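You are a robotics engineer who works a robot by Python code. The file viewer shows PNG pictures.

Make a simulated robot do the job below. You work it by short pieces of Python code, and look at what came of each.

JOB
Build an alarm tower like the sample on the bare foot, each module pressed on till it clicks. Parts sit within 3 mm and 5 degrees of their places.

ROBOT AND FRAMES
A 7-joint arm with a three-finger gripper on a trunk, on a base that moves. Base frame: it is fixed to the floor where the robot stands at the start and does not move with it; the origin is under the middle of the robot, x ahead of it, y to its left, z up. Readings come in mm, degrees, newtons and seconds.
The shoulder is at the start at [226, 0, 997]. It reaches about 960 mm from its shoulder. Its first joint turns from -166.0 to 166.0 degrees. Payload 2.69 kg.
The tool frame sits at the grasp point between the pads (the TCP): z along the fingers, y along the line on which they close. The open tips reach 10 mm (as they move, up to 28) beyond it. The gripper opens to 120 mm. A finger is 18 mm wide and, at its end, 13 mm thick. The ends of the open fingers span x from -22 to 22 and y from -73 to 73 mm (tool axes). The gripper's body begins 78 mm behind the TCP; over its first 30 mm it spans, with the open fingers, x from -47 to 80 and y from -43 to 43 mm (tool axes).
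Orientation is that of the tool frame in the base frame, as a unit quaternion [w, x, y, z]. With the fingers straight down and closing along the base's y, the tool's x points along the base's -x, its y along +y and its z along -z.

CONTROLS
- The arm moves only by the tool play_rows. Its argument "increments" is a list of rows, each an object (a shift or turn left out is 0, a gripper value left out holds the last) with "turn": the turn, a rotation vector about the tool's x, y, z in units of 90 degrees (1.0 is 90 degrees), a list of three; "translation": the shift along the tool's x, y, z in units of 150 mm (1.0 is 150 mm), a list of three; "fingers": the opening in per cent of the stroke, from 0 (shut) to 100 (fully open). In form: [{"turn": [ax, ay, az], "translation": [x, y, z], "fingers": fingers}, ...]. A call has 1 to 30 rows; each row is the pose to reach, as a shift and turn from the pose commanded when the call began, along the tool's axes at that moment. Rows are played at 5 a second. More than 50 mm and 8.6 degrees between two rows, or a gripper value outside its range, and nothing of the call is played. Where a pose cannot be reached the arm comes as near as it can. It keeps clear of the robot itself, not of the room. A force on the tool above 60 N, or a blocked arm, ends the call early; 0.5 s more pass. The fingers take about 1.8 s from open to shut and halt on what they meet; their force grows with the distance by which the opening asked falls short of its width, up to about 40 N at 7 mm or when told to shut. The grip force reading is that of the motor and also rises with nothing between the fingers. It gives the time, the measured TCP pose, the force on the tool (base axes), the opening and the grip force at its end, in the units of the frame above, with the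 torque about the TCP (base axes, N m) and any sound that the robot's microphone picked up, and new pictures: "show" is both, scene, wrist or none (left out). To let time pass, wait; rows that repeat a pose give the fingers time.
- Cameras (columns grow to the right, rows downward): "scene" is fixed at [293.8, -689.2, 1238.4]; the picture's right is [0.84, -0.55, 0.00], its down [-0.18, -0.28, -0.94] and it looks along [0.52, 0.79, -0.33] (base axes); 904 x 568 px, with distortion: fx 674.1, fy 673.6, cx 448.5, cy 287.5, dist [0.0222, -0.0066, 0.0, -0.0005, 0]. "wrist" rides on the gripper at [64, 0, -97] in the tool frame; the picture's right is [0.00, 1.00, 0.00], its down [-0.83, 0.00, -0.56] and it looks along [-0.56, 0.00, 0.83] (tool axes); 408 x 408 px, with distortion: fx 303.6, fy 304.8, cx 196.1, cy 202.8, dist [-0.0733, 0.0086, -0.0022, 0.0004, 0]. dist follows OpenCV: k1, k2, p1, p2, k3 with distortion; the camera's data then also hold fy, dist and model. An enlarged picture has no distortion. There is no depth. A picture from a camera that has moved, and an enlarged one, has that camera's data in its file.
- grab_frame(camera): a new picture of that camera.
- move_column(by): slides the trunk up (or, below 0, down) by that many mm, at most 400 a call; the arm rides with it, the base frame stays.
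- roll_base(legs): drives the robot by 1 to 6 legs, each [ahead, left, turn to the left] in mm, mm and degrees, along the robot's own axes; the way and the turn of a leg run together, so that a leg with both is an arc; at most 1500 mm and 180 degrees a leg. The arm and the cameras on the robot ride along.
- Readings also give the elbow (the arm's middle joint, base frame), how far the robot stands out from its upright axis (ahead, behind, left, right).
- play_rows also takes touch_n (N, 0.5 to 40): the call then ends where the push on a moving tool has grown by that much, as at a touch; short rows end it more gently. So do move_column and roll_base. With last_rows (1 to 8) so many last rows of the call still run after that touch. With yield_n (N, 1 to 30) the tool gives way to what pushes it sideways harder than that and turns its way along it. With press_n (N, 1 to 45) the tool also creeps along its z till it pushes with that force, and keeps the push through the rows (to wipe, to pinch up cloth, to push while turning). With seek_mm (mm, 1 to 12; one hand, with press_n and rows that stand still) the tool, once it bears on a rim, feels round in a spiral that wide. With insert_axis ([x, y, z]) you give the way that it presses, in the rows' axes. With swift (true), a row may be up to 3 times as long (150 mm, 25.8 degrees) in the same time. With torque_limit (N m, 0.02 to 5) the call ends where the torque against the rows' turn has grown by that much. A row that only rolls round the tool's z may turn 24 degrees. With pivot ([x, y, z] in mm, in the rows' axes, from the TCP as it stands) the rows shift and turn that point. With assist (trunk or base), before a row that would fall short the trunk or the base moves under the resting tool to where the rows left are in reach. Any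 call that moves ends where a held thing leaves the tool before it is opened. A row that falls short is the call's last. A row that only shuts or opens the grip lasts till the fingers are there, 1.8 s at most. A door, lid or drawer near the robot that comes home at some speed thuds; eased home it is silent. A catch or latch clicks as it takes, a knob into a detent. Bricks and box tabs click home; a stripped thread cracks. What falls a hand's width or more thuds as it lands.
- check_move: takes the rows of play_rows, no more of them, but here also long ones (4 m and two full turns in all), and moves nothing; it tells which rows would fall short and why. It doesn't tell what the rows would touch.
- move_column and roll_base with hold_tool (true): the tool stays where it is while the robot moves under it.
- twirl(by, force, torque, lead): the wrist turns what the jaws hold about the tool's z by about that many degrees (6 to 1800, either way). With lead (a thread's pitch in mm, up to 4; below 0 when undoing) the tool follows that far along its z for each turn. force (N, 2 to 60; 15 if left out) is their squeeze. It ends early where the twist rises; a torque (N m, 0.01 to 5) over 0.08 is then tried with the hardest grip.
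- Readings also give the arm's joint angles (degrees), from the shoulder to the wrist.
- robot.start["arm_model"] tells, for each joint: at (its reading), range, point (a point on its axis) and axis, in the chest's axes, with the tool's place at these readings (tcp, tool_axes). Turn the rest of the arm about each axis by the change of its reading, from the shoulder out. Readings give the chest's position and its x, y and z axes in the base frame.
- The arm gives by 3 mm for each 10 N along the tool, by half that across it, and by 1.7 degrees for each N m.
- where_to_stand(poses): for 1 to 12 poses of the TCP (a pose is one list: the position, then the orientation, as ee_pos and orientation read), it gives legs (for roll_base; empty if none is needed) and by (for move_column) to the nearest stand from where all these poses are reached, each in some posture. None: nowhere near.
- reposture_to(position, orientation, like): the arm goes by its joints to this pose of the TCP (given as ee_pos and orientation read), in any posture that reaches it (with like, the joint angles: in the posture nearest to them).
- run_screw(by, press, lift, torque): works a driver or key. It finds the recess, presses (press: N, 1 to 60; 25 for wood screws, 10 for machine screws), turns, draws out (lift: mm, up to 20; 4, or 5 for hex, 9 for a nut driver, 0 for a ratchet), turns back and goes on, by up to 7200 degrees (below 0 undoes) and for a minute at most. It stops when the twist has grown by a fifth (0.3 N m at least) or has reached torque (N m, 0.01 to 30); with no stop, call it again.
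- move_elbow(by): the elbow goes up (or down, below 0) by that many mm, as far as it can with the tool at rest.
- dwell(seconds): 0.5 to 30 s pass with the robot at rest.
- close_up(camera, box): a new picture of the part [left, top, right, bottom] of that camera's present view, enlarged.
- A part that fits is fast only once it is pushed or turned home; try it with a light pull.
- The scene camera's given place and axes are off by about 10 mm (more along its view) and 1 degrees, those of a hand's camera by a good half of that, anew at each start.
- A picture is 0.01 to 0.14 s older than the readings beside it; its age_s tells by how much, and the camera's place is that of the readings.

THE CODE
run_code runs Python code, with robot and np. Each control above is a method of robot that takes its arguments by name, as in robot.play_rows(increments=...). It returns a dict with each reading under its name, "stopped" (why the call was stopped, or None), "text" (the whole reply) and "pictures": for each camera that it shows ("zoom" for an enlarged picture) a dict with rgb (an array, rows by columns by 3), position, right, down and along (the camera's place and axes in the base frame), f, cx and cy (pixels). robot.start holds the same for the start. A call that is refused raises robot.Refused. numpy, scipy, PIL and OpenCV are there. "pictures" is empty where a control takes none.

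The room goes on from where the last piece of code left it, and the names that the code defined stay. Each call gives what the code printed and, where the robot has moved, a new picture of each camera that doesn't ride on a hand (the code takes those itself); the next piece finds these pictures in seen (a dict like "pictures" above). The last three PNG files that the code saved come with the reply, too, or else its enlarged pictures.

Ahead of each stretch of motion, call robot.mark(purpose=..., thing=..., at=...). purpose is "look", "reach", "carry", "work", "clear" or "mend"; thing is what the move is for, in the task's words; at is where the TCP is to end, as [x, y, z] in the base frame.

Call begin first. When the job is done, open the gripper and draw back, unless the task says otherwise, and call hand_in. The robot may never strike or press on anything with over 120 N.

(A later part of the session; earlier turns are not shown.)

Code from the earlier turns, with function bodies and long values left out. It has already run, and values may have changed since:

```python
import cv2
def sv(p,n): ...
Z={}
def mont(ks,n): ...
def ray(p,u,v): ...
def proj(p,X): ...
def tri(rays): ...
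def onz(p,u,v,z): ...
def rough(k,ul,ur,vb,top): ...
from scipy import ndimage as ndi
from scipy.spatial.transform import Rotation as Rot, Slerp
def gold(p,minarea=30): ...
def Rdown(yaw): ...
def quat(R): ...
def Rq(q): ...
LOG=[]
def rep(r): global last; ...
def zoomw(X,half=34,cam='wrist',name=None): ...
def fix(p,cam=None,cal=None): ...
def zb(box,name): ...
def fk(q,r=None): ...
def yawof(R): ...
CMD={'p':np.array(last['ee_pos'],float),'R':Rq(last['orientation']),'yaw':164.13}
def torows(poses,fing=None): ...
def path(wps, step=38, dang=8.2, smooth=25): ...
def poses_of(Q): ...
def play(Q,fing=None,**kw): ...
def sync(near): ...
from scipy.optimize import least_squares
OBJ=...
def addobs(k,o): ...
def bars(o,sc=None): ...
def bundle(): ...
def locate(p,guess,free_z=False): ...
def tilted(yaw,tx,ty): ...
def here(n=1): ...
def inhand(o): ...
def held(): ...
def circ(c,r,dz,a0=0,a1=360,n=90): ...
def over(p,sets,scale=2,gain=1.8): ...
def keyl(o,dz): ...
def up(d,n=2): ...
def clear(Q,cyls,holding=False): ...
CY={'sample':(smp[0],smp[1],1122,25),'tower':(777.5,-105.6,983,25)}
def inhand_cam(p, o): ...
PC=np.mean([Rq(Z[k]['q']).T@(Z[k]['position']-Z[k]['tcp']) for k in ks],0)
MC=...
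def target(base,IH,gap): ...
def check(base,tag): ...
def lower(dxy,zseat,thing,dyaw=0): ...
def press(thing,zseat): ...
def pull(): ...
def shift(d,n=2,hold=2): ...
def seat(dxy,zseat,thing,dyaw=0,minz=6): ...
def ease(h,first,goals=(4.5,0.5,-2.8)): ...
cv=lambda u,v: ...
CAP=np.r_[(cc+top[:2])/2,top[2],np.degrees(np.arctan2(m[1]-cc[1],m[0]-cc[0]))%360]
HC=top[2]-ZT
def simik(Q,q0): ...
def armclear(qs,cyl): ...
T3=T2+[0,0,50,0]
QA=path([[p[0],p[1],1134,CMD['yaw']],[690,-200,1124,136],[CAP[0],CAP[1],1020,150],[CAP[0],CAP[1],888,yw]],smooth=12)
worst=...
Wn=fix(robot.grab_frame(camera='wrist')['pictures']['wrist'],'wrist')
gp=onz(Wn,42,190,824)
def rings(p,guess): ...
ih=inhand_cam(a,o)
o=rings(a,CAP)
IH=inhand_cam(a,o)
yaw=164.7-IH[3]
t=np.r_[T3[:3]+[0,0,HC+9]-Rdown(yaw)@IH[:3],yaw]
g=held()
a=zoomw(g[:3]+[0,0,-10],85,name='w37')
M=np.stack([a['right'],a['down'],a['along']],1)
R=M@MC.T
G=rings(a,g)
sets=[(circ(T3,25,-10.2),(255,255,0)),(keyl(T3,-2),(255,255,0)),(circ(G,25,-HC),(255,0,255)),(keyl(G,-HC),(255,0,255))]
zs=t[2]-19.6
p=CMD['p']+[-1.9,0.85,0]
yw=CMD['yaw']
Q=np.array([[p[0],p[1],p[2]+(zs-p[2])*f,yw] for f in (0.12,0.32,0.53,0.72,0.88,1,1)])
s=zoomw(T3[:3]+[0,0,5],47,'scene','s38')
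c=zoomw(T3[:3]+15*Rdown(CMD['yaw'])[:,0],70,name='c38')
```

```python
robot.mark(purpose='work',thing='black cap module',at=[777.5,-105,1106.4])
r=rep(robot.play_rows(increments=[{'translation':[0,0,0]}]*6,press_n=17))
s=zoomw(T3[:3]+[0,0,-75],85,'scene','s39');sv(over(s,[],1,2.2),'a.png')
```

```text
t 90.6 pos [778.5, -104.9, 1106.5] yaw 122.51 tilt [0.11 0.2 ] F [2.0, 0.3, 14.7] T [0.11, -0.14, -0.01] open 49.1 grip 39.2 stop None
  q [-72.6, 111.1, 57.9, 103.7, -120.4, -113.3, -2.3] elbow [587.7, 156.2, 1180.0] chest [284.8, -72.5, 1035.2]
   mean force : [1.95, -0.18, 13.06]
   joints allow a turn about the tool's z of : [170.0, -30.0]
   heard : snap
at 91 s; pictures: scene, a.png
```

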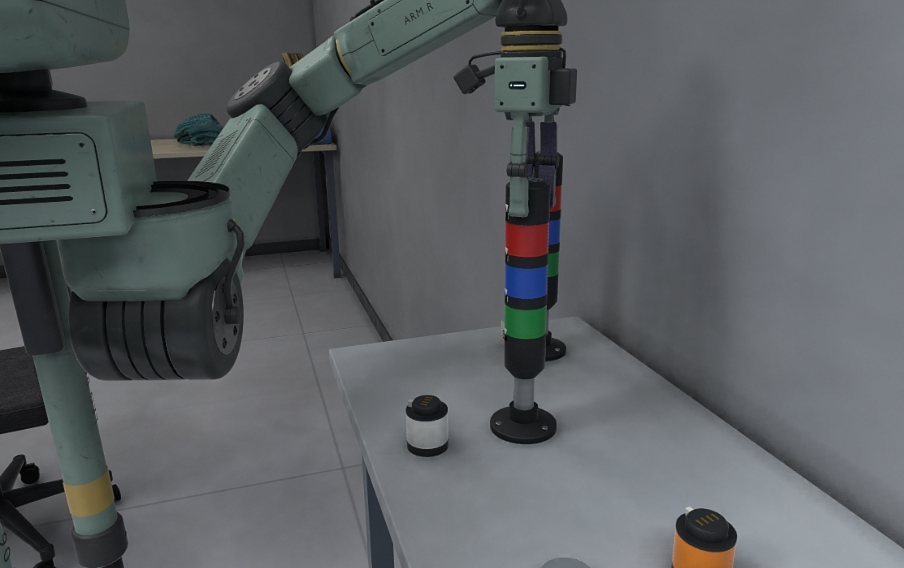

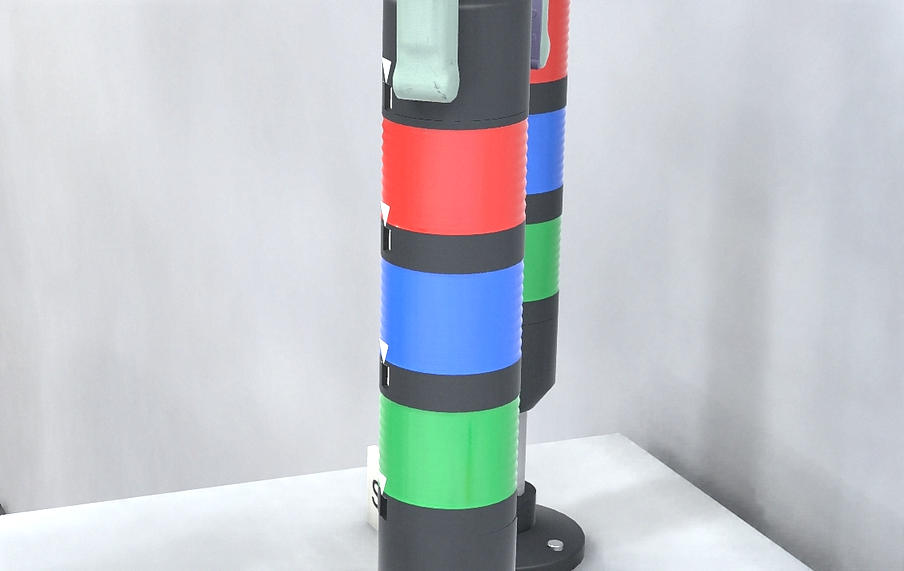

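```python
def ease(h,first,goals):
    f=np.array(last['ft_force'],float);d=np.array(first,float)
    for gl in goals:
        dz=max((f[2]-gl)/2.5,0)
        r=shift([d[0],d[1],dz],2 if dz>2.5 else 1,2)
        if r.get('heard'): return False
        f=np.array(r['mean force']);T=r['ft_torque']
        e=f[:2]-np.array([-T[1],T[0]])/h;print('   moment',e*h)
        if np.linalg.norm(e*h)>0.33: return None
        d=np.clip(e/14.0,-0.3,0.3)
    return True
ok=ease(0.184,(0.0,-0.03),(5,0.5,-2.6));print(ok)
s=zoomw(T3[:3]+[0,0,-75],85,'scene','s40');sv(over(s,[],1,2.2),'a.png')
```

```text
t 91.5 pos [778.8, -105.0, 1106.5] yaw 122.51 tilt [-0.05  0.16] F [0.8, 0.0, 4.4] T [0.12, -0.19, -0.01] open 49.1 grip 39.9 stop None
  q [-74.5, 114.1, 59.9, 103.7, -122.4, -110.5, -0.3] elbow [576.4, 159.8, 1198.6] chest [285.2, -72.6, 1035.6]
   mean force : [1.51, 0.26, 4.86]
   joints allow a turn about the tool's z of : [170.0, -10.0]
   moment [ 0.09 -0.07]
t 92.2 pos [778.9, -105.0, 1106.5] yaw 122.51 tilt [-0.05  0.16] F [0.6, 0.1, 3.2] T [0.05, -0.2, -0.02] open 49.1 grip 39.7 stop None
  q [-74.5, 114.1, 60.0, 103.6, -122.4, -110.5, -0.3] elbow [576.4, 159.8, 1198.6] chest [285.3, -72.6, 1035.7]
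   mean force : [0.43, 0.07, 2.84]
   joints allow a turn about the tool's z of : [170.0, -10.0]
   moment [-0.12 -0.04]
t 92.9 pos [778.6, -106.5, 1106.9] yaw 122.67 tilt [-0.15  0.21] F [0.6, 0.7, -3.3] T [0.06, -0.15, 0.04] open 49.1 grip 39.5 stop None
  q [-74.4, 114.1, 59.9, 103.5, -122.5, -110.6, -0.3] elbow [577.2, 157.7, 1197.8] chest [286.4, -73.1, 1035.0]
   mean force : [0.6, 0.07, -2.86]
   joints allow a turn about the tool's z of : [170.0, -10.0]
   moment [-0.04 -0.05]
True
at 93 s; pictures: scene, a.png
```

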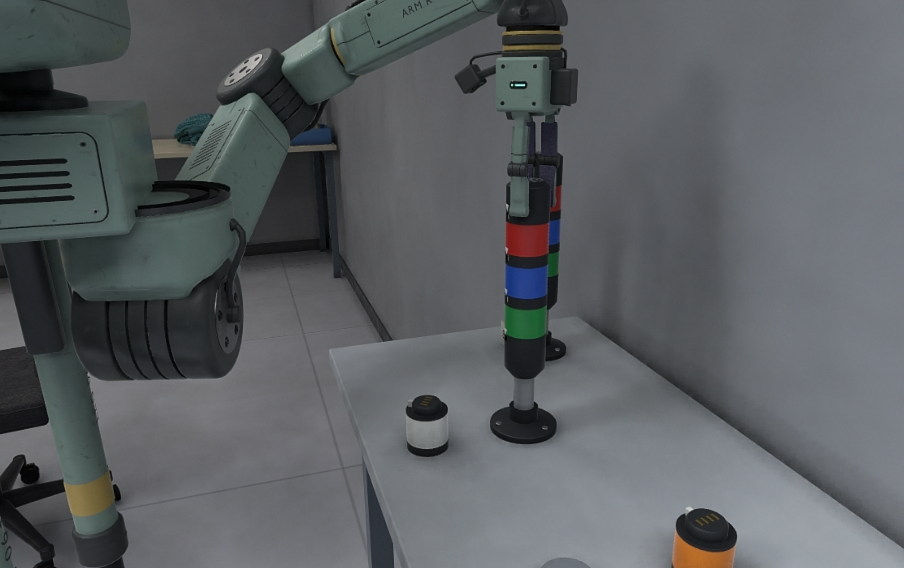

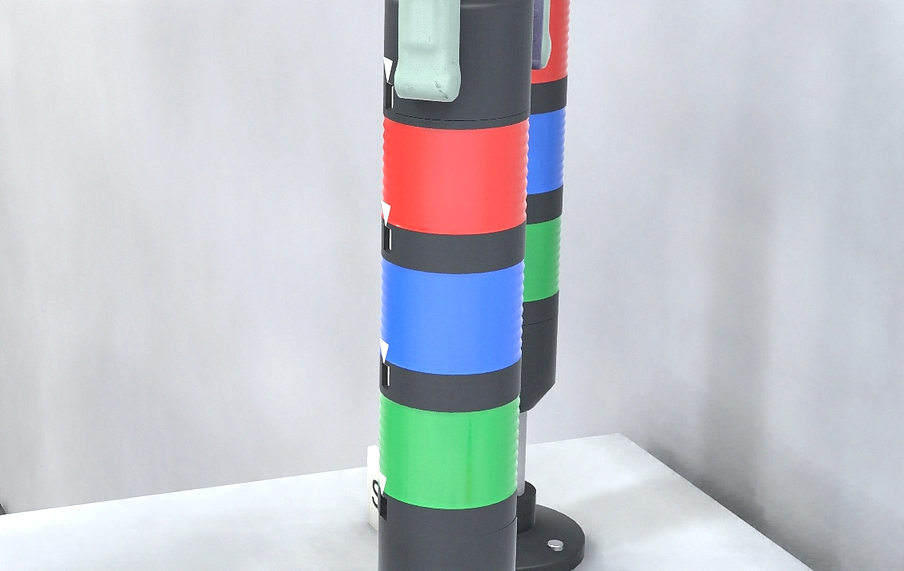

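```python
CMD['p']=np.array([778.2,-105.6,1107.6]);p=CMD['p'];yw=CMD['yaw'];ex=Rdown(yw)[:,0]
CY['tower']=(778,-106,1116,25)
w1=p+ex*12+[0,0,30];w2=p+ex*70+[0,0,48];w3=np.array([660,10,1155.])
Q=path([list(w1)+[yw],list(w2)+[yw],list(w3)+[yw]],step=32,smooth=12);print(Q);clear(Q,CY)
c=robot.check_move(increments=torows(poses_of(Q)))['text'];print(c);assert 'every row' in c
robot.mark(purpose='clear',thing='alarm tower',at=[660,10,1155])
r=play(here(),72);assert not r.get('heard')
r=play(Q,np.linspace(76,100,len(Q)))
s=zoomw(np.array([778,-106,1000.]),115,'scene','s41');sv(over(s,[],1,2.0),'a.png')
s1=zoomw(np.array([778,-106,945.]),47,'scene');s2=zoomw(np.array([778,-106,1060.]),47,'scene')
sets=[(circ(OBJ['foot'],25,dz,150,310,30),(255,255,0)) for dz in (-10.2,39.8,89.8,139.8)]
sv(np.hstack([over(s1,sets,1,2.2)[:,226:678],over(s2,sets,1,2.2)[:,226:678]]),'b.png')
sv(robot.grab_frame(camera='wrist')['pictures']['wrist'],'c.png')
print([(L['t'],L['heard']) for L in LOG if L.get('heard')])
print(locate(zoomw(OBJ['white'][:3],47,'scene'),OBJ['white']),OBJ['white'])
```

```text
[[ 775.66 -101.65 1118.83  122.71]
 [ 767.84  -89.46 1137.89  122.71]
 [ 752.46  -65.61 1148.6   122.71]
 [ 733.64  -42.81 1154.96  122.71]
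 [ 709.21  -24.72 1155.37  122.71]
 [ 684.61   -7.36 1155.18  122.71]
 [ 668.2     4.21 1155.06  122.71]
 [ 660.     10.   1155.    122.71]]
sample [155, 156, 157, 162, 176, 194, 207, 214]
tower [6, 10, 25, 45, 64, 87, 104, 113]
white [241, 256, 262, 267, 267, 267, 269, 270]
would fall short: row 3, 4, 5, 6, 7, 8 (row 3: the arm would meet the robot's body; short by 18.0 mm and 0.0 degrees; another posture of the arm reaches the last pose; with assist the robot looks for a place from which the rows are in reach)
Traceback (most recent call last):
  File "code45", line 6, in <module>
    c=robot.check_move(increments=torows(poses_of(Q)))['text'];print(c);assert 'every row' in c
                                                                               ^^^^^^^^^^^^^^^^
AssertionError
at 93 s; pictures: scene
```

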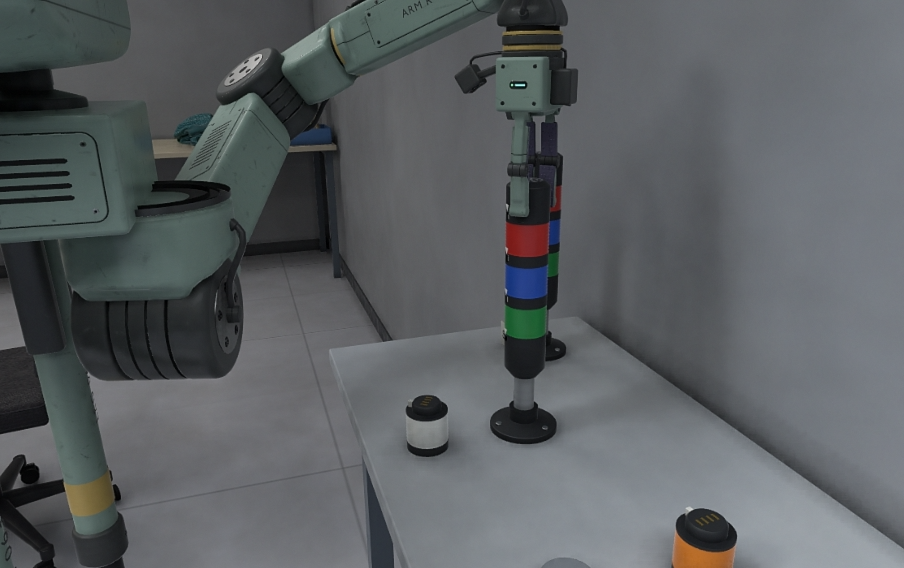

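```python
cands={}
for name,w in {'A':[list(p+ex*70+[0,0,12])+[yw],[660,10,1110,yw]],'B':[list(p+ex*70+[0,0,0])+[yw],[660,10,1085,yw]],'C':[list(p+[0,0,55])+[yw],[680,-205,1160,yw]]}.items():
    Q=path(w,step=32,smooth=12);cands[name]=Q;print(name);clear(Q,CY);print(robot.check_move(increments=torows(poses_of(Q)))['text'])
```

```text
A
sample [153, 151, 152, 160, 173, 190, 202, 208]
tower [7, 11, 26, 44, 64, 86, 101, 109]
white [230, 229, 231, 230, 227, 225, 225, 226]
every row is in reach
B
sample [153, 151, 151, 159, 173, 189, 201, 207]
tower [7, 11, 27, 45, 63, 84, 97, 102]
white [228, 224, 220, 215, 209, 204, 202, 201]
every row is in reach
C
sample [156, 161, 181, 211, 241, 271, 290, 300]
tower [6, 12, 21, 20, 21, 36, 52, 61]
white [243, 266, 283, 283, 285, 283, 283, 283]
every row is in reach
at 93 s; pictures: scene
```

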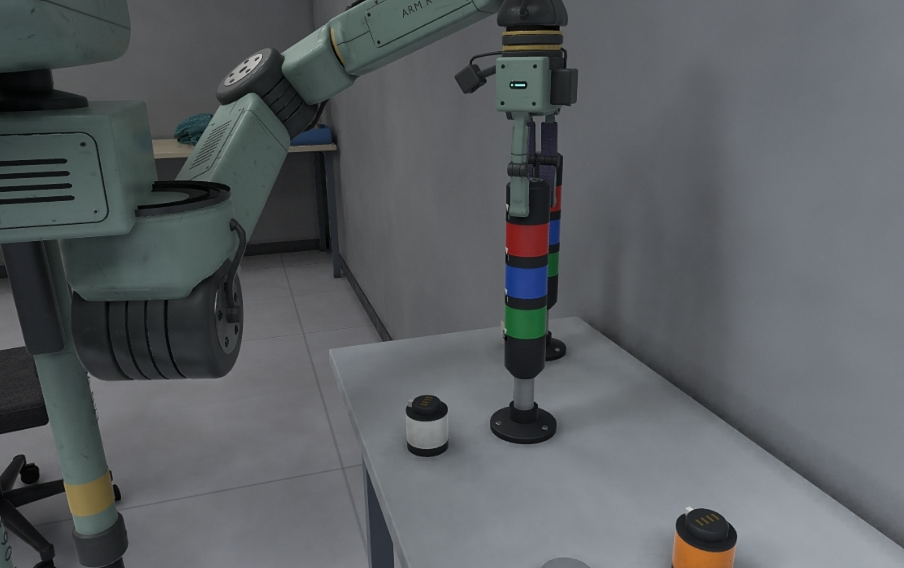

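```python
Q=cands['A']
robot.mark(purpose='clear',thing='alarm tower',at=[660,10,1110])
r=play(here(),76);assert not r.get('heard')
r=play(Q,np.linspace(80,100,len(Q)))
s=zoomw(np.array([778,-106,1000.]),150,'scene','s41');sv(over(s,[],1,1.6),'a.png')
s1=zoomw(np.array([778,-106,945.]),47,'scene');s2=zoomw(np.array([778,-106,1065.]),47,'scene')
sets=[(circ(OBJ['foot'],25,dz,150,310,30),(255,255,0)) for dz in (-10.2,39.8,89.8,139.8)]
sv(np.hstack([over(s1,sets,1,2.2)[:,226:678],over(s2,sets,1,2.2)[:,226:678]]),'b.png')
sv(robot.grab_frame(camera='wrist')['pictures']['wrist'],'c.png')
print([(L['t'],L['heard']) for L in LOG if L.get('heard')])
print(locate(zoomw(OBJ['white'][:3],47,'scene'),OBJ['white']),OBJ['white'])
```

```text
t 93.9 pos [778.2, -105.1, 1107.6] yaw 122.67 tilt [-0.15  0.21] F [0.3, 0.1, -0.5] T [0.02, 0.01, 0.03] open 91.8 grip 0.0 stop None
  q [-74.3, 114.2, 59.8, 103.4, -122.6, -110.7, -0.3] elbow [575.0, 156.7, 1200.9] chest [286.3, -73.0, 1035.1]
   mean force : [-0.1, -0.01, -1.21]
   joints allow a turn about the tool's z of : [170.0, -10.0]
t 95.9 pos [658.3, 11.7, 1111.9] yaw 122.61 tilt [-0.05  0.16] F [0.6, 0.9, -0.8] T [0.01, -0.01, -0.02] open 119.8 grip 0.1 stop None
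  q [-103.5, 110.3, 47.4, 118.0, -131.1, -113.6, 10.2] elbow [419.4, 225.5, 1180.9] chest [286.2, -73.0, 1034.7]
   joints allow a turn about the tool's z of : [160.0, 0.0]
[(18.8, 'snap'), (35.5, 'snap'), (36.5, 'pop'), (41.2, 'snap'), (42.7, 'pop'), (46.5, 'snap'), (49.6, 'pop'), (52.7, 'snap'), (69.3, 'snap'), (70.7, 'pop'), (74.1, 'snap'), (90.6, 'snap')]
[654.83 -77.09 862.75 128.48] [654.9  -77.03 862.75 128.52]
at 96 s; pictures: scene, a.png, b.png, c.png
```

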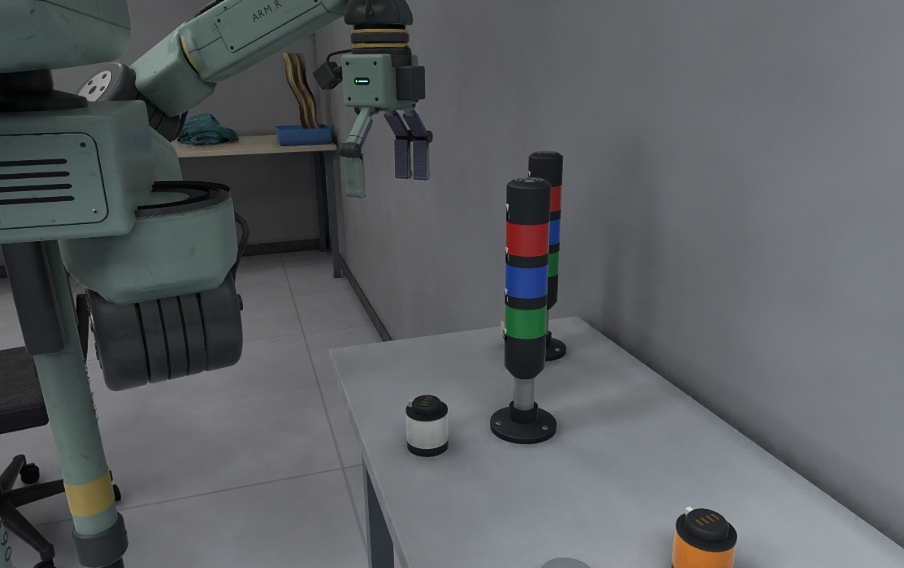

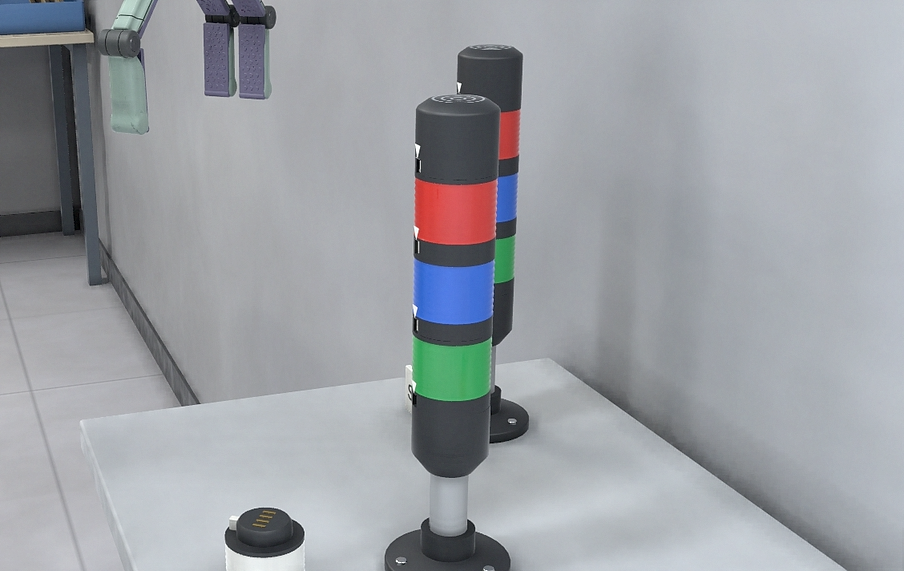

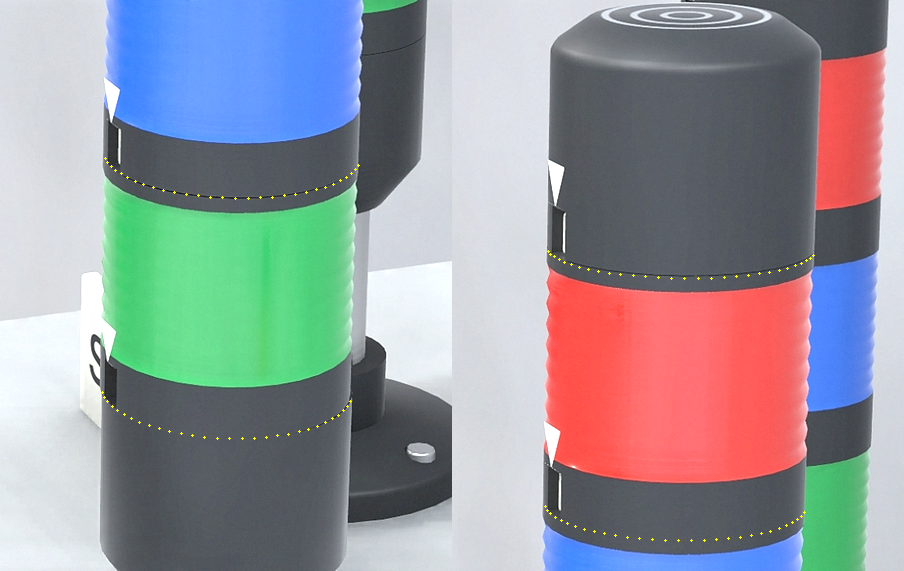

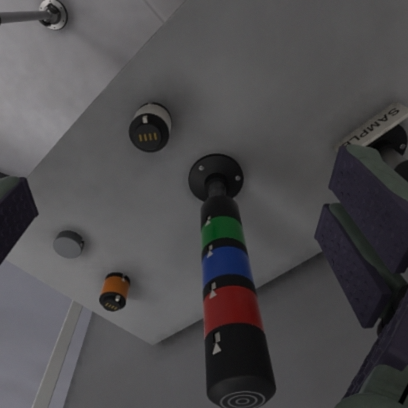

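```python
F=OBJ['foot'];kd=Rdown(F[3])[:,0]
tiles=[]
for i in range(4):
    X=F[:3]+25*kd+[0,0,-3+50*i]
    z=zoomw(X,34);u,v=proj(fix(z),X)[0].astype(int);u=np.clip(u,70,338);v=np.clip(v,70,338)
    im=over(z,[],3,2.0);tiles.append(im[(v-70)*3:(v+70)*3,(u-50)*3:(u+50)*3])
sv(np.hstack(tiles),'a.png')
s=zoomw(OBJ['t1'][:3]+[0,0,-30],47,'scene','s42')
def crop(p,X,h=80,w=150,k=3):
    u,v=proj(fix(p),X)[0].astype(int);return over(p,[],k,2.2)[(v-h)*k:(v+h)*k,(u-w)*k:(u+w)*k]
X=F[:3]+[0,0,-8]
sv(np.vstack([crop(Z['s24'],X),crop(Z['s42'],X)]),'b.png')
r=robot.dwell(seconds=1.0);print(r['mean force'],r.get('heard'))
```

```text
[0.1, 0.01, 0.1] None
at 97 s; pictures: scene, a.png, b.png
```

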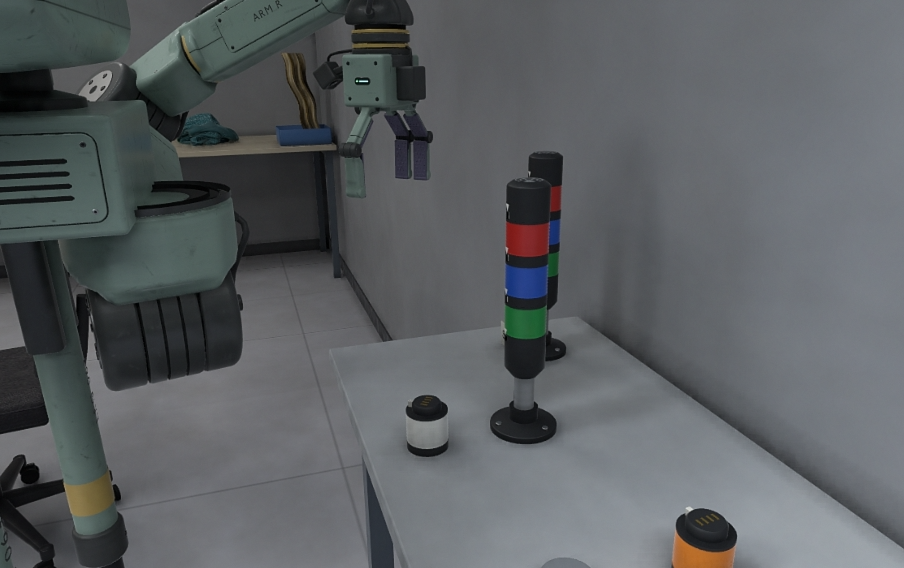

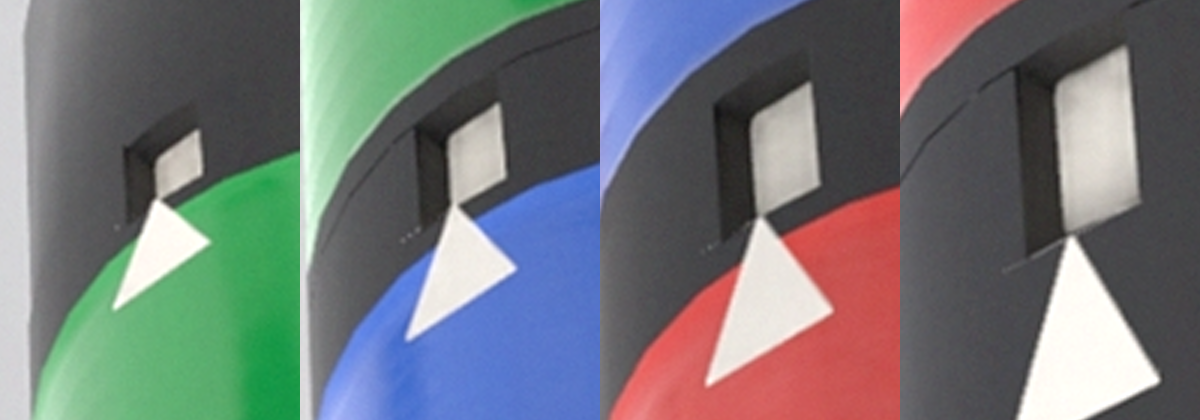

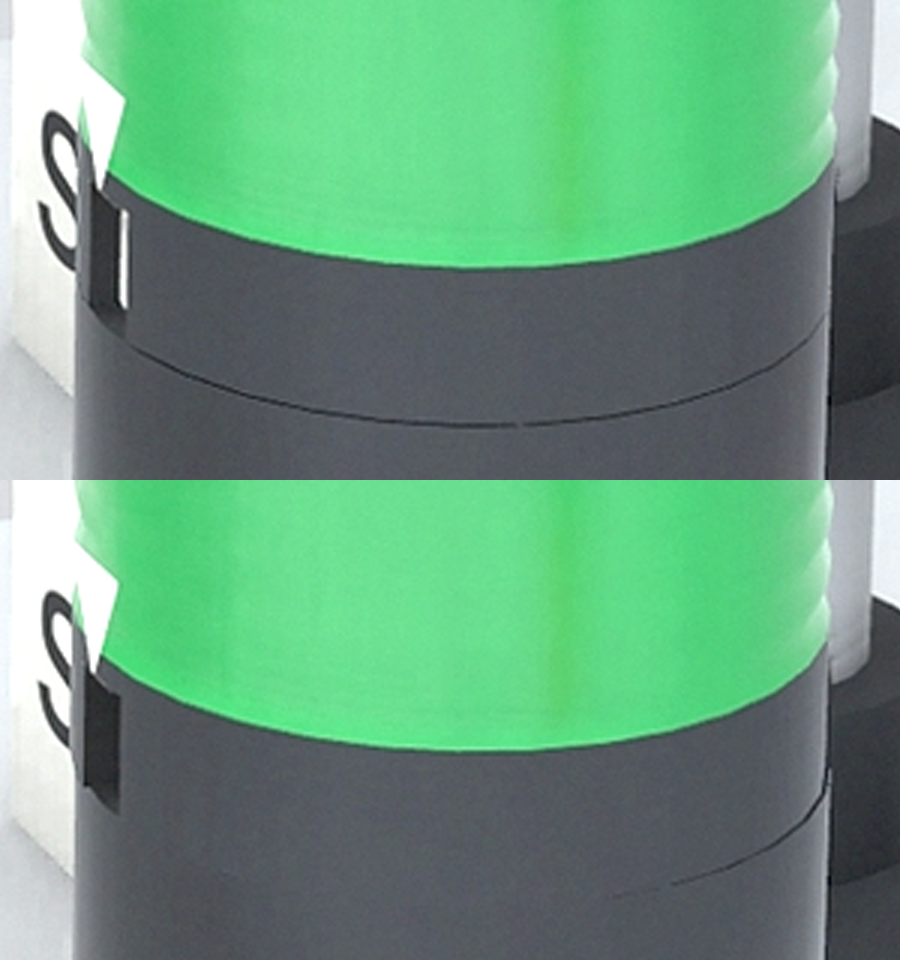

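```python
def edges(p,zc):
    # lateral offset (mm, scene right) of the coloured band's silhouette from the foot axis
    q=fix(p);c=np.r_[F[:2],0];v=c[:2]-q['position'][:2];v/=np.linalg.norm(v);n=np.array([v[1],-v[0],0])
    im=cv2.GaussianBlur(p['rgb'].astype(np.float32),(0,0),0.7);out=[]
    for sgn in (-1,1):
        ds=np.arange(-1.6,1.61,0.02);prof=0
        zs=np.arange(zc[0],zc[1],0.25)
        P=np.array([[c+[0,0,z]+n*(sgn*25+d) for d in ds] for z in zs]);uv=proj(q,P.reshape(-1,3))
        if uv[:,1].min()<0 or uv[:,1].max()>570: return None
        I=np.stack([ndi.map_coordinates(im[...,k],uv.T[::-1],order=3).reshape(len(zs),-1).mean(0) for k in range(3)],1)
        g=np.linalg.norm(np.gradient(I,axis=0),axis=1);w=np.maximum(g-0.5*g.max(),0);out.append(round(float((w*ds).sum()/w.sum()),2))
    return out
def level(p,z0):
    q=fix(p);c=np.r_[F[:2],0];im=cv2.GaussianBlur(p['rgb'].astype(np.float32),(0,0),0.7);ds=np.arange(-2.5,2.5,0.02)
    P=np.array([circ(c,25,z0+d,240,270,30) for d in ds]);uv=proj(q,P.reshape(-1,3))
    if uv[:,1].min()<0 or uv[:,1].max()>570: return None
    I=np.stack([ndi.map_coordinates(im[...,k],uv.T[::-1],order=3).reshape(len(ds),-1).mean(1) for k in range(3)],1)
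    g=np.linalg.norm(np.gradient(I,axis=0),axis=1);w=np.maximum(g-0.5*g.max(),0);return round(float((w*ds).sum()/w.sum()),2)
zoomw(OBJ['t1'][:3]+[0,0,5],70,'scene','s43')
for k in ['s10','s11','s13','s19a','s21','s22','s24','s26t','s29','s30','s31','s32','s37','s38','s39','s40','s42','s43']:
    p=Z[k];print(k,'foot',edges(p,(900,920)),'green',edges(p,(944,968)),'blue',edges(p,(994,1018)),'red',edges(p,(1046,1068)),'z',level(p,934),level(p,984),level(p,1034),level(p,1070))
print([L['text'][-120:] for L in LOG if 76<L['t']<94])
```

```text
s10 foot [0.06, 0.09] green [0.43, -0.09] blue None red None z -0.14 2.35 None None
s11 foot [0.06, 0.09] green [0.47, -0.06] blue None red None z -0.11 2.37 None None
s13 foot [0.07, 0.04] green [0.47, -0.12] blue [-0.01, -0.01] red None z -0.09 2.36 2.22 None
s19a foot [0.05, 0.06] green [0.41, -0.07] blue None red None z -0.12 -0.06 None None
s21 foot [0.05, 0.06] green [0.38, -0.11] blue None red None z -0.12 -0.1 None None
s22 foot [0.05, 0.06] green [0.4, -0.08] blue None red None z -0.11 -0.02 None None
s24 foot [0.05, 0.06] green [0.4, -0.08] blue None red None z -0.1 -0.0 None None
s26t foot None green None blue [0.56, 0.06] red [0.3, 0.64] z None None 1.82 -1.46
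s29 foot None green None blue None red [0.46, 0.2] z None None 1.82 -0.65
s30 foot [0.09, 0.08] green [0.17, -0.38] blue [0.07, -0.42] red [-0.01, -0.02] z 1.4 1.38 1.33 1.44
s31 foot [0.09, 0.08] green [0.46, -0.1] blue [0.38, -0.14] red [0.31, -0.07] z -0.15 -0.18 -0.24 -0.13
s32 foot [0.09, 0.08] green [0.45, -0.12] blue [0.37, -0.16] red [0.33, -0.07] z -0.13 -0.11 -0.15 -0.05
s37 foot None green None blue None red [0.07, -0.48] z None None None -0.33
s38 foot None green None blue None red [0.02, -0.53] z None None None -0.28
s39 foot [0.1, 0.07] green [0.12, -0.51] blue [-0.03, -0.64] red [-0.34, -0.94] z -0.31 -0.27 -0.26 -0.1
s40 foot [0.09, 0.07] green [0.15, -0.47] blue [0.13, -0.51] red [-0.01, -0.62] z -0.3 -0.24 -0.18 -0.03
s42 foot [0.05, 0.05] green [0.02, -0.49] blue None red None z -0.29 -0.01 None None
s43 foot [0.09, 0.08] green [0.09, -0.47] blue [0.12, -0.45] red [0.21, -0.41] z -0.3 -0.02 0.09 0.25
[' position: [285.8, -73.6, 997.7]\nchest axes: [[0.9616, -0.2746, -0.0004], [0.2746, 0.9616, 0.0], [0.0003, -0.0001, 1.0]]', '06.0]\nchest position: [285.5, -73.5, 997.8]\nchest axes: [[0.9616, -0.2745, 0.0], [0.2745, 0.9616, 0.0], [0.0, 0.0, 1.0]]', 'est position: [286.7, -73.8, 1035.0]\nchest axes: [[0.9616, -0.2745, -0.0001], [0.2745, 0.9616, 0.0], [0.0001, 0.0, 1.0]]', '6.0]\nchest position: [286.6, -73.8, 1034.7]\nchest axes: [[0.9616, -0.2745, 0.0], [0.2745, 0.9616, 0.0], [0.0, 0.0, 1.0]]', '6.0]\nchest position: [286.6, -73.8, 1034.8]\nchest axes: [[0.9616, -0.2745, 0.0], [0.2745, 0.9616, 0.0], [0.0, 0.0, 1.0]]', '6.0]\nchest position: [286.6, -73.8, 1034.7]\nchest axes: [[0.9616, -0.2745, 0.0], [0.2745, 0.9616, 0.0], [0.0, 0.0, 1.0]]', '6.0]\nchest position: [286.6, -73.8, 1034.8]\nchest axes: [[0.9616, -0.2745, 0.0], [0.2745, 0.9616, 0.0], [0.0,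 0.0, 1.0]]', ']\nchest position: [286.6, -73.9, 1034.8]\nchest axes: [[0.9616, -0.2746, 0.0], [0.2746, 0.9616, 0.0001], [0.0, 0.0, 1.0]]', '.8, -72.5, 1035.2]\nchest axes: [[0.9616, -0.2745, 0.0009], [0.2745, 0.9616, 0.0001], [-0.0009, 0.0001, 1.0]]\nheard: snap', 'est position: [285.2, -72.6, 1035.6]\nchest axes: [[0.9616, -0.2745, 0.0002], [0.2745, 0.9616, 0.0], [-0.0002, 0.0, 1.0]]', 'est position: [285.3, -72.6, 1035.7]\nchest axes: [[0.9616, -0.2745, 0.0001], [0.2745, 0.9616, 0.0], [-0.0001, 0.0, 1.0]]', 'est position: [286.4, -73.1, 1035.0]\nchest axes: [[0.9616, -0.2745, -0.0002], [0.2745, 0.9616, 0.0], [0.0002, 0.0, 1.0]]', '6.0]\nchest position: [286.3, -73.0, 1035.1]\nchest axes: [[0.9616, -0.2745, 0.0], [0.2745, 0.9616, 0.0], [0.0, 0.0, 1.0]]']
at 97 s; pictures: 323_zoom.png
```

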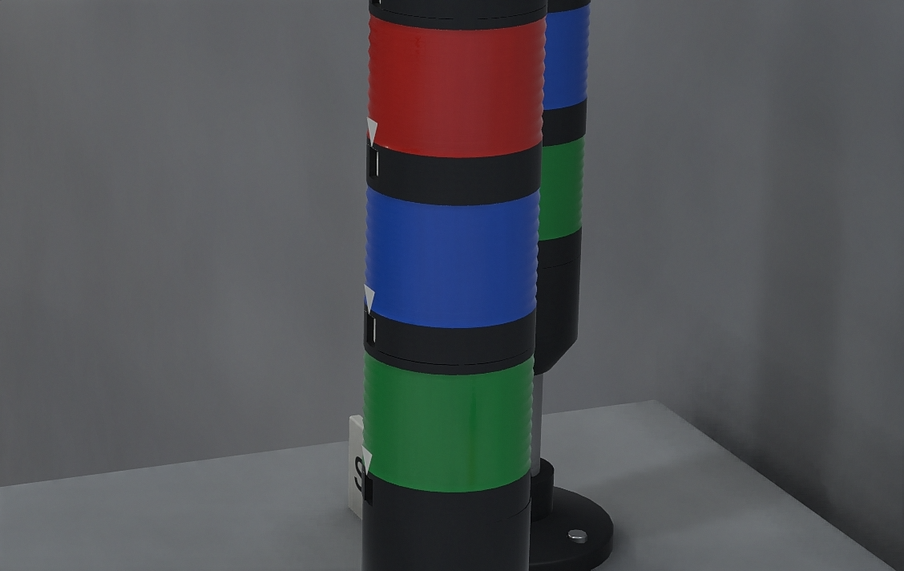

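```python
def edges2(p,zc):
    q=fix(p);c=np.r_[F[:2],0];v=c[:2]-q['position'][:2];D=np.linalg.norm(v);v/=D;n=np.array([v[1],-v[0],0]);w0=25/np.sqrt(1-(25/D)**2)
    im=cv2.GaussianBlur(p['rgb'].astype(np.float32),(0,0),0.7);out=[]
    for sgn in (-1,1):
        ds=np.arange(-5,5,0.02);zs=np.arange(zc[0],zc[1],0.25)
        tp=-np.r_[v,0]*625/D+n*sgn*25*np.sqrt(1-(25/D)**2)
        P=np.array([[c+[0,0,z]+tp+n*d for d in ds] for z in zs]);uv=proj(q,P.reshape(-1,3))
        I=np.stack([ndi.map_coordinates(im[...,k],uv.T[::-1],order=3,mode='nearest').reshape(len(zs),-1).mean(0) for k in range(3)],1)
        g=np.linalg.norm(np.gradient(I,axis=0),axis=1);w=np.maximum(g-0.6*g.max(),0);out.append(round(float((w*ds).sum()/w.sum()),2))
    return out,round(np.mean(out),2)
ims=[]
for nm,zc in [('foot',(900,908)),('foot',(912,920)),('green',(925,932)),('green',(940,950)),('green',(958,968)),('blue',(975,982)),('blue',(990,1000)),('blue',(1008,1018)),('red',(1025,1032)),('red',(1040,1050)),('red',(1058,1068)),('cap',(1075,1083)),('cap',(1095,1103))]:
    z=zoomw(np.r_[F[:2],np.mean(zc)],48);print(nm,zc,edges2(z,zc));ims.append(z)
sv(np.hstack([over(ims[2],[],2,1.8),over(ims[5],[],2,1.8)]),'a.png')
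```

```text
foot (900, 908) ([-0.08, -0.16], np.float64(-0.12))
foot (912, 920) ([-0.03, -0.13], np.float64(-0.08))
green (925, 932) ([0.06, 0.15], np.float64(0.1))
green (940, 950) ([0.16, -0.29], np.float64(-0.06))
green (958, 968) ([0.24, -0.39], np.float64(-0.08))
blue (975, 982) ([0.12, 0.14], np.float64(0.13))
blue (990, 1000) ([0.13, -0.35], np.float64(-0.11))
blue (1008, 1018) ([0.05, -0.23], np.float64(-0.09))
red (1025, 1032) ([-0.14, -0.12], np.float64(-0.13))
red (1040, 1050) ([0.3, -0.31], np.float64(-0.01))
red (1058, 1068) ([0.06, -0.44], np.float64(-0.19))
cap (1075, 1083) ([-0.43, -0.46], np.float64(-0.44))
cap (1095, 1103) ([-0.55, -0.59], np.float64(-0.57))
at 97 s; pictures: a.png
```

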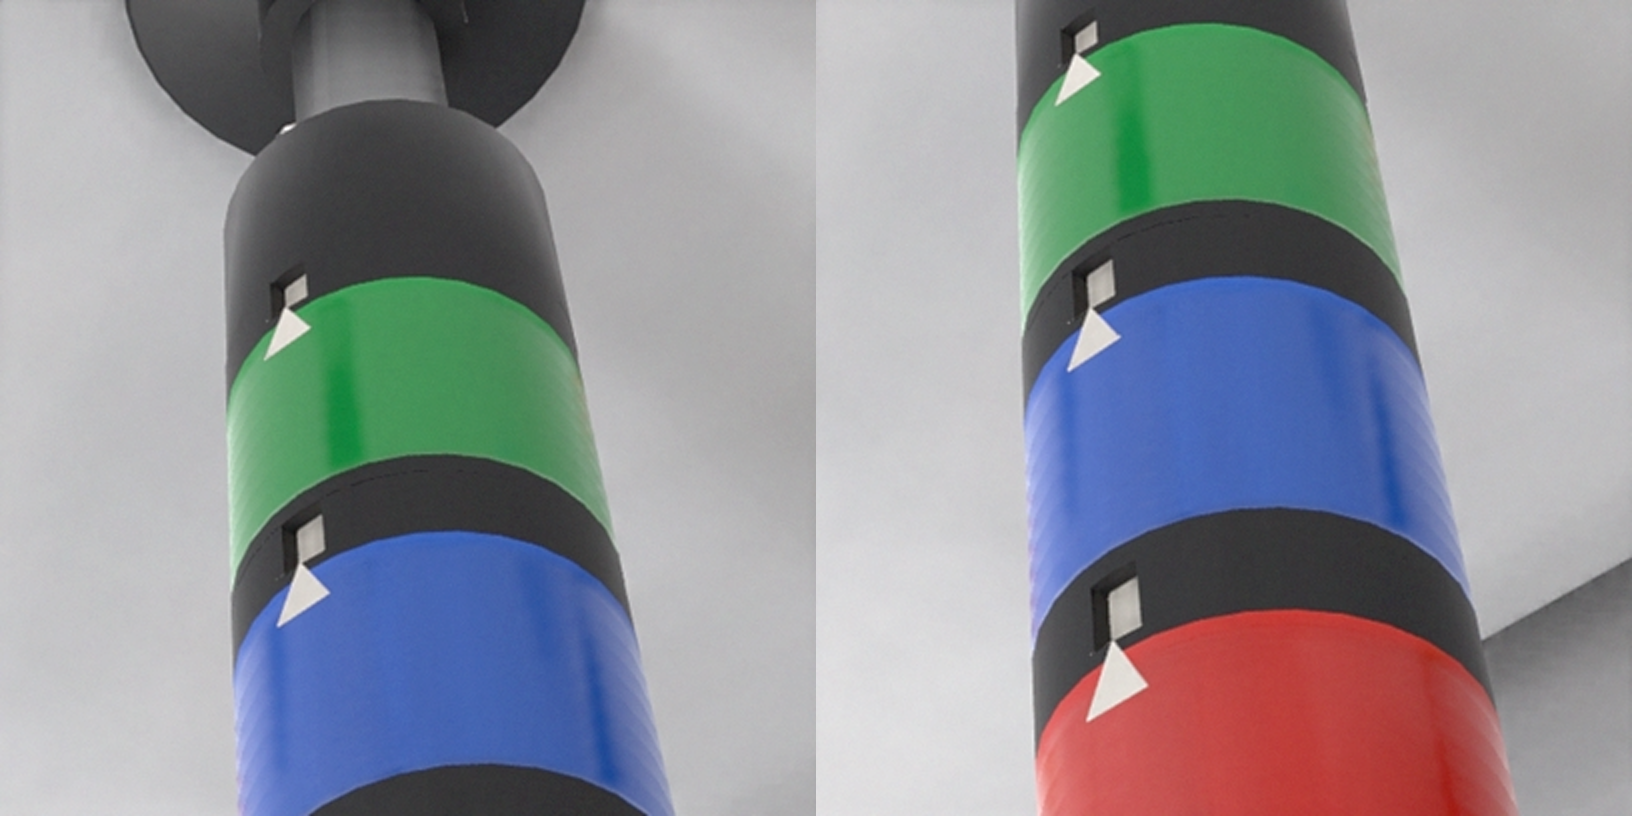

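```python
def level(p,z0,rng=2.5,a=(240,270)):
    q=fix(p);c=np.r_[F[:2],0];im=cv2.GaussianBlur(p['rgb'].astype(np.float32),(0,0),0.7);ds=np.arange(-rng,rng,0.02)
    P=np.array([circ(c,25,z0+d,a[0],a[1],30) for d in ds]);uv=proj(q,P.reshape(-1,3))
    if uv[:,1].min()<0 or uv[:,1].max()>570: return None
    I=np.stack([ndi.map_coordinates(im[...,k],uv.T[::-1],order=3).reshape(len(ds),-1).mean(1) for k in range(3)],1)
    g=np.linalg.norm(np.gradient(I,axis=0),axis=1);w=np.maximum(g-0.5*g.max(),0);return round(float((w*ds).sum()/w.sum()),2)
for k in ['s9','s16','s17','s18','s19a','s20','s23','s24','s30','s32','s40','s41','s42','s43']:
    p=Z[k];print(k,'green',edges(p,(944,955)),edges(p,(958,968)),'blue',edges(p,(976,982)),'z',[level(p,z,4.5) for z in (934,970,984)],[level(p,z,2.5) for z in (1020,1034,1070)])
s2=zoomw(np.array([778,-106,1050.]),47,'scene','s44')
sv(np.vstack([crop(Z['s42'],F[:3]+[0,0,40],50),crop(s2,F[:3]+[0,0,90],50),crop(s2,F[:3]+[0,0,140],50)]),'a.png')
```

```text
s9 green [0.94, 0.44] [1.05, 0.47] blue [1.54, -1.04] z [0.96, 1.1, 3.52] [None, None, None]
s16 green [0.3, -0.18] [0.68, -0.06] blue [0.06, -0.71] z [None, -0.03, 2.45] [0.77, 2.4, None]
s17 green [0.31, -0.16] [0.69, -0.04] blue [0.29, 0.14] z [None, 0.23, 4.45] [-1.14, -1.82, None]
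s18 green [0.32, -0.15] [0.69, -0.03] blue [0.67, 0.18] z [None, -0.05, -0.1] [-0.06, 1.81, None]
s19a green [0.29, -0.16] [0.61, -0.07] blue [0.57, 0.14] z [-0.12, -0.0, -0.06] [None, None, None]
s20 green [0.82, 0.38] [1.13, 0.45] blue [0.69, 0.67] z [2.97, 3.08, 3.15] [None, None, None]
s23 green [0.33, -0.12] [0.69, 0.02] blue [0.25, 0.24] z [2.94, 3.04, 3.04] [None, None, None]
s24 green [0.28, -0.19] [0.6, -0.09] blue [0.55, 0.09] z [-0.1, 0.02, -0.0] [None, None, None]
s30 green [0.11, -0.6] [0.23, -0.38] blue [-0.28, -0.24] z [1.4, 1.51, 1.38] [1.45, 1.33, 1.44]
s32 green [0.29, -0.23] [0.6, -0.13] blue [0.47, 0.03] z [-0.13, 0.01, -0.11] [-0.02, -0.15, -0.05]
s40 green [-0.04, -0.75] [0.32, -0.48] blue [0.33, -0.29] z [-0.3, -0.16, -0.24] [-0.09, -0.18, -0.03]
s41 green [-0.03, -0.37] [0.44, -0.52] blue [-0.37, -0.38] z [-0.24, -0.06, 0.04] [0.25, 0.12, 0.34]
s42 green [-0.15, -0.64] [0.2, -0.5] blue [0.08, -0.32] z [-0.29, -0.17, -0.01] [None, None, None]
s43 green [-0.08, -0.61] [0.25, -0.49] blue [0.23, -0.31] z [-0.3, -0.17, -0.02] [0.17, 0.09, 0.25]
at 97 s; pictures: a.png
```

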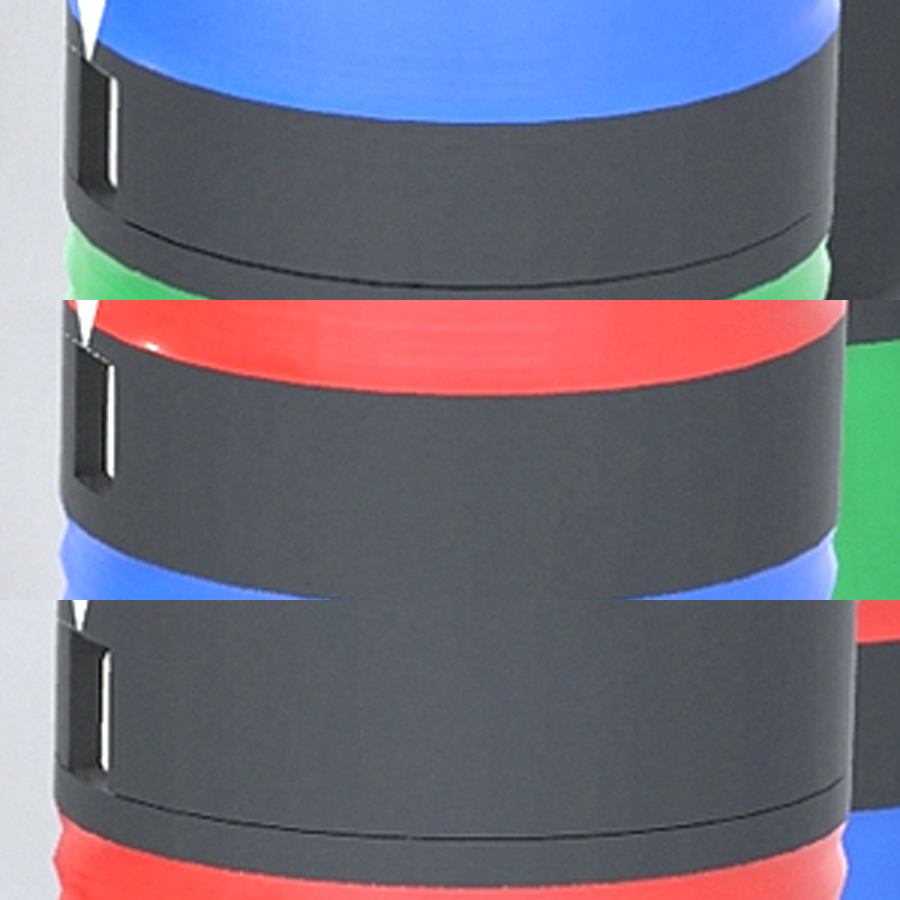

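```python
p=np.array([778.2,-105.6,1106.5]);yw=CMD['yaw']
Q=path([list(p+ex*70+[0,0,6])+[yw],list(p)+[yw]],step=30,smooth=12);clear(Q,CY)
c=robot.check_move(increments=torows(poses_of(Q)))['text'];print(c);assert 'every row' in c
robot.mark(purpose='reach',thing='alarm tower',at=[778.2,-105.6,1106.5])
play(Q,np.linspace(100,64,len(Q)))
CT=np.r_[T3[:3]+[0,0,HC-10.2],164.8]
a=zoomw(CT[:3]+[0,0,-10],85,name='w45');o=rings(a,CT);print(o,inhand_cam(a,o))
sv(robot.grab_frame(camera='wrist')['pictures']['wrist'],'a.png')
def state(name=None):
    p=zoomw(OBJ['t1'][:3]+[0,0,5],70,'scene',name)
    print('green',edges(p,(944,968)),'blue',edges(p,(994,1018)),'red',edges(p,(1046,1068)),'z',[level(p,z) for z in (934,984,1034,1070)]);return p
state();
```

```text
sample [200, 186, 170, 157, 152, 151, 153, 154]
tower [99, 81, 59, 40, 22, 9, 7, 6]
white [225, 223, 223, 224, 225, 226, 228, 230]
every row is in reach
t 98.9 pos [776.1, -106.6, 1106.5] yaw 122.61 tilt [-0.3   0.17] F [-0.2, -0.2, -0.5] T [0.01, -0.05, 0.02] open 77.2 grip 0.2 stop None
  q [-75.3, 115.9, 61.0, 103.4, -124.0, -109.2, 0.7] elbow [566.3, 157.4, 1205.0] chest [286.2, -73.5, 1036.0]
   joints allow a turn about the tool's z of : [170.0, 0.0]
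  ring score -137.95413208007812
[ 778.47 -106.04 1116.27  164.8 ] [-0.25  1.71 -8.41 42.2 ]
green [0.09, -0.47] blue [0.12, -0.44] red [0.21, -0.39] z [-0.3, -0.02, 0.1, 0.25]
at 99 s; pictures: scene, a.png
```

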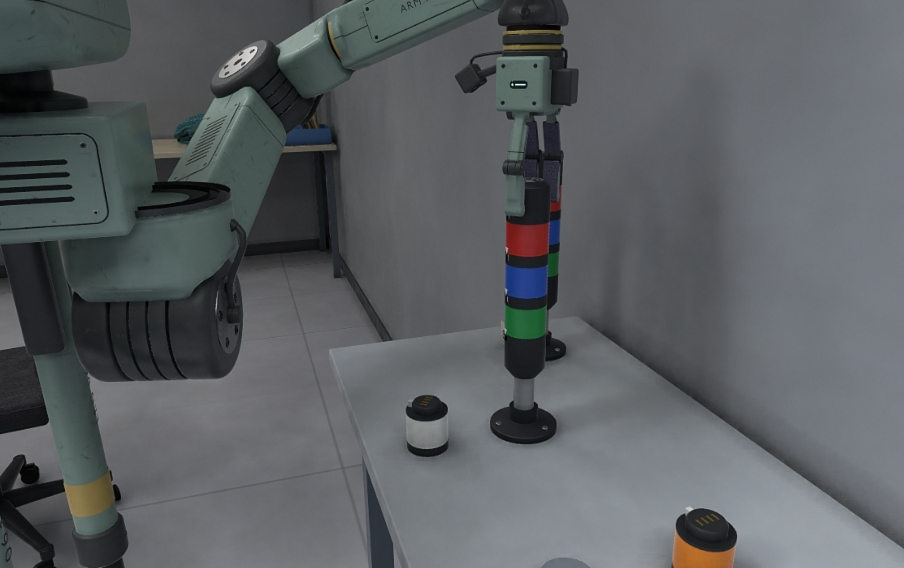

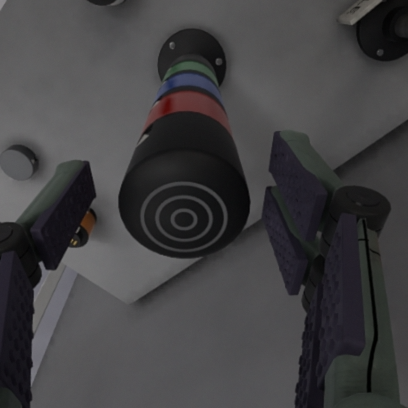

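```python
def capih():
    a=zoomw(CT[:3]+[0,0,-10],85);o=rings(a,CT);ih=inhand_cam(a,o);print(ih);return ih
ih=inhand_cam(a,o);ey=Rdown(yw)[:,1]
for it in range(3):
    e=ih[1]+0.62
    if abs(e)<0.25: break
    p=CMD['p']+ey*e
    play(np.array([list(p)+[yw]]*2),48)
    ih=capih()
a=zoomw(CT[:3]+[0,0,-20],95);sv(over(a,[]),'a.png')
```

```text
t 99.5 pos [779.2, -104.0, 1107.0] yaw 122.61 tilt [-0.3   0.17] F [0.1, 0.8, -0.1] T [0.0, 0.0, 0.0] open 57.0 grip 0.1 stop None
  q [-75.2, 115.7, 61.1, 103.0, -123.6, -109.3, 1.1] elbow [571.2, 156.7, 1208.5] chest [286.3, -73.5, 1036.0]
   joints allow a turn about the tool's z of : [170.0, 0.0]
  ring score -142.90277099609375
[ 0.16 -1.55 -9.29 42.28]
t 99.9 pos [776.9, -105.6, 1106.3] yaw 122.51 tilt [-0.36  0.06] F [-0.7, -0.3, 0.1] T [-0.03, 0.0, 0.04] open 57.0 grip 0.0 stop None
  q [-75.3, 115.7, 61.0, 103.3, -123.7, -109.3, 1.0] elbow [569.3, 155.9, 1208.4] chest [286.2, -73.5, 1036.0]
   joints allow a turn about the tool's z of : [170.0, 0.0]
  ring score -134.00827026367188
[  0.43   0.12 -10.28  42.25]
t 100.4 pos [777.4, -105.1, 1106.1] yaw 122.61 tilt [-0.46  0.12] F [0.7, 0.1, 1.0] T [0.01, 0.0, 0.0] open 57.0 grip 0.0 stop None
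  q [-75.3, 115.7, 61.0, 103.2, -123.7, -109.4, 1.1] elbow [570.6, 156.9, 1204.6] chest [286.2, -73.5, 1036.0]
   joints allow a turn about the tool's z of : [170.0, 0.0]
  ring score -139.97317504882812
[-0.87 -0.86 -9.17 42.21]
at 100 s; pictures: scene, a.png
```

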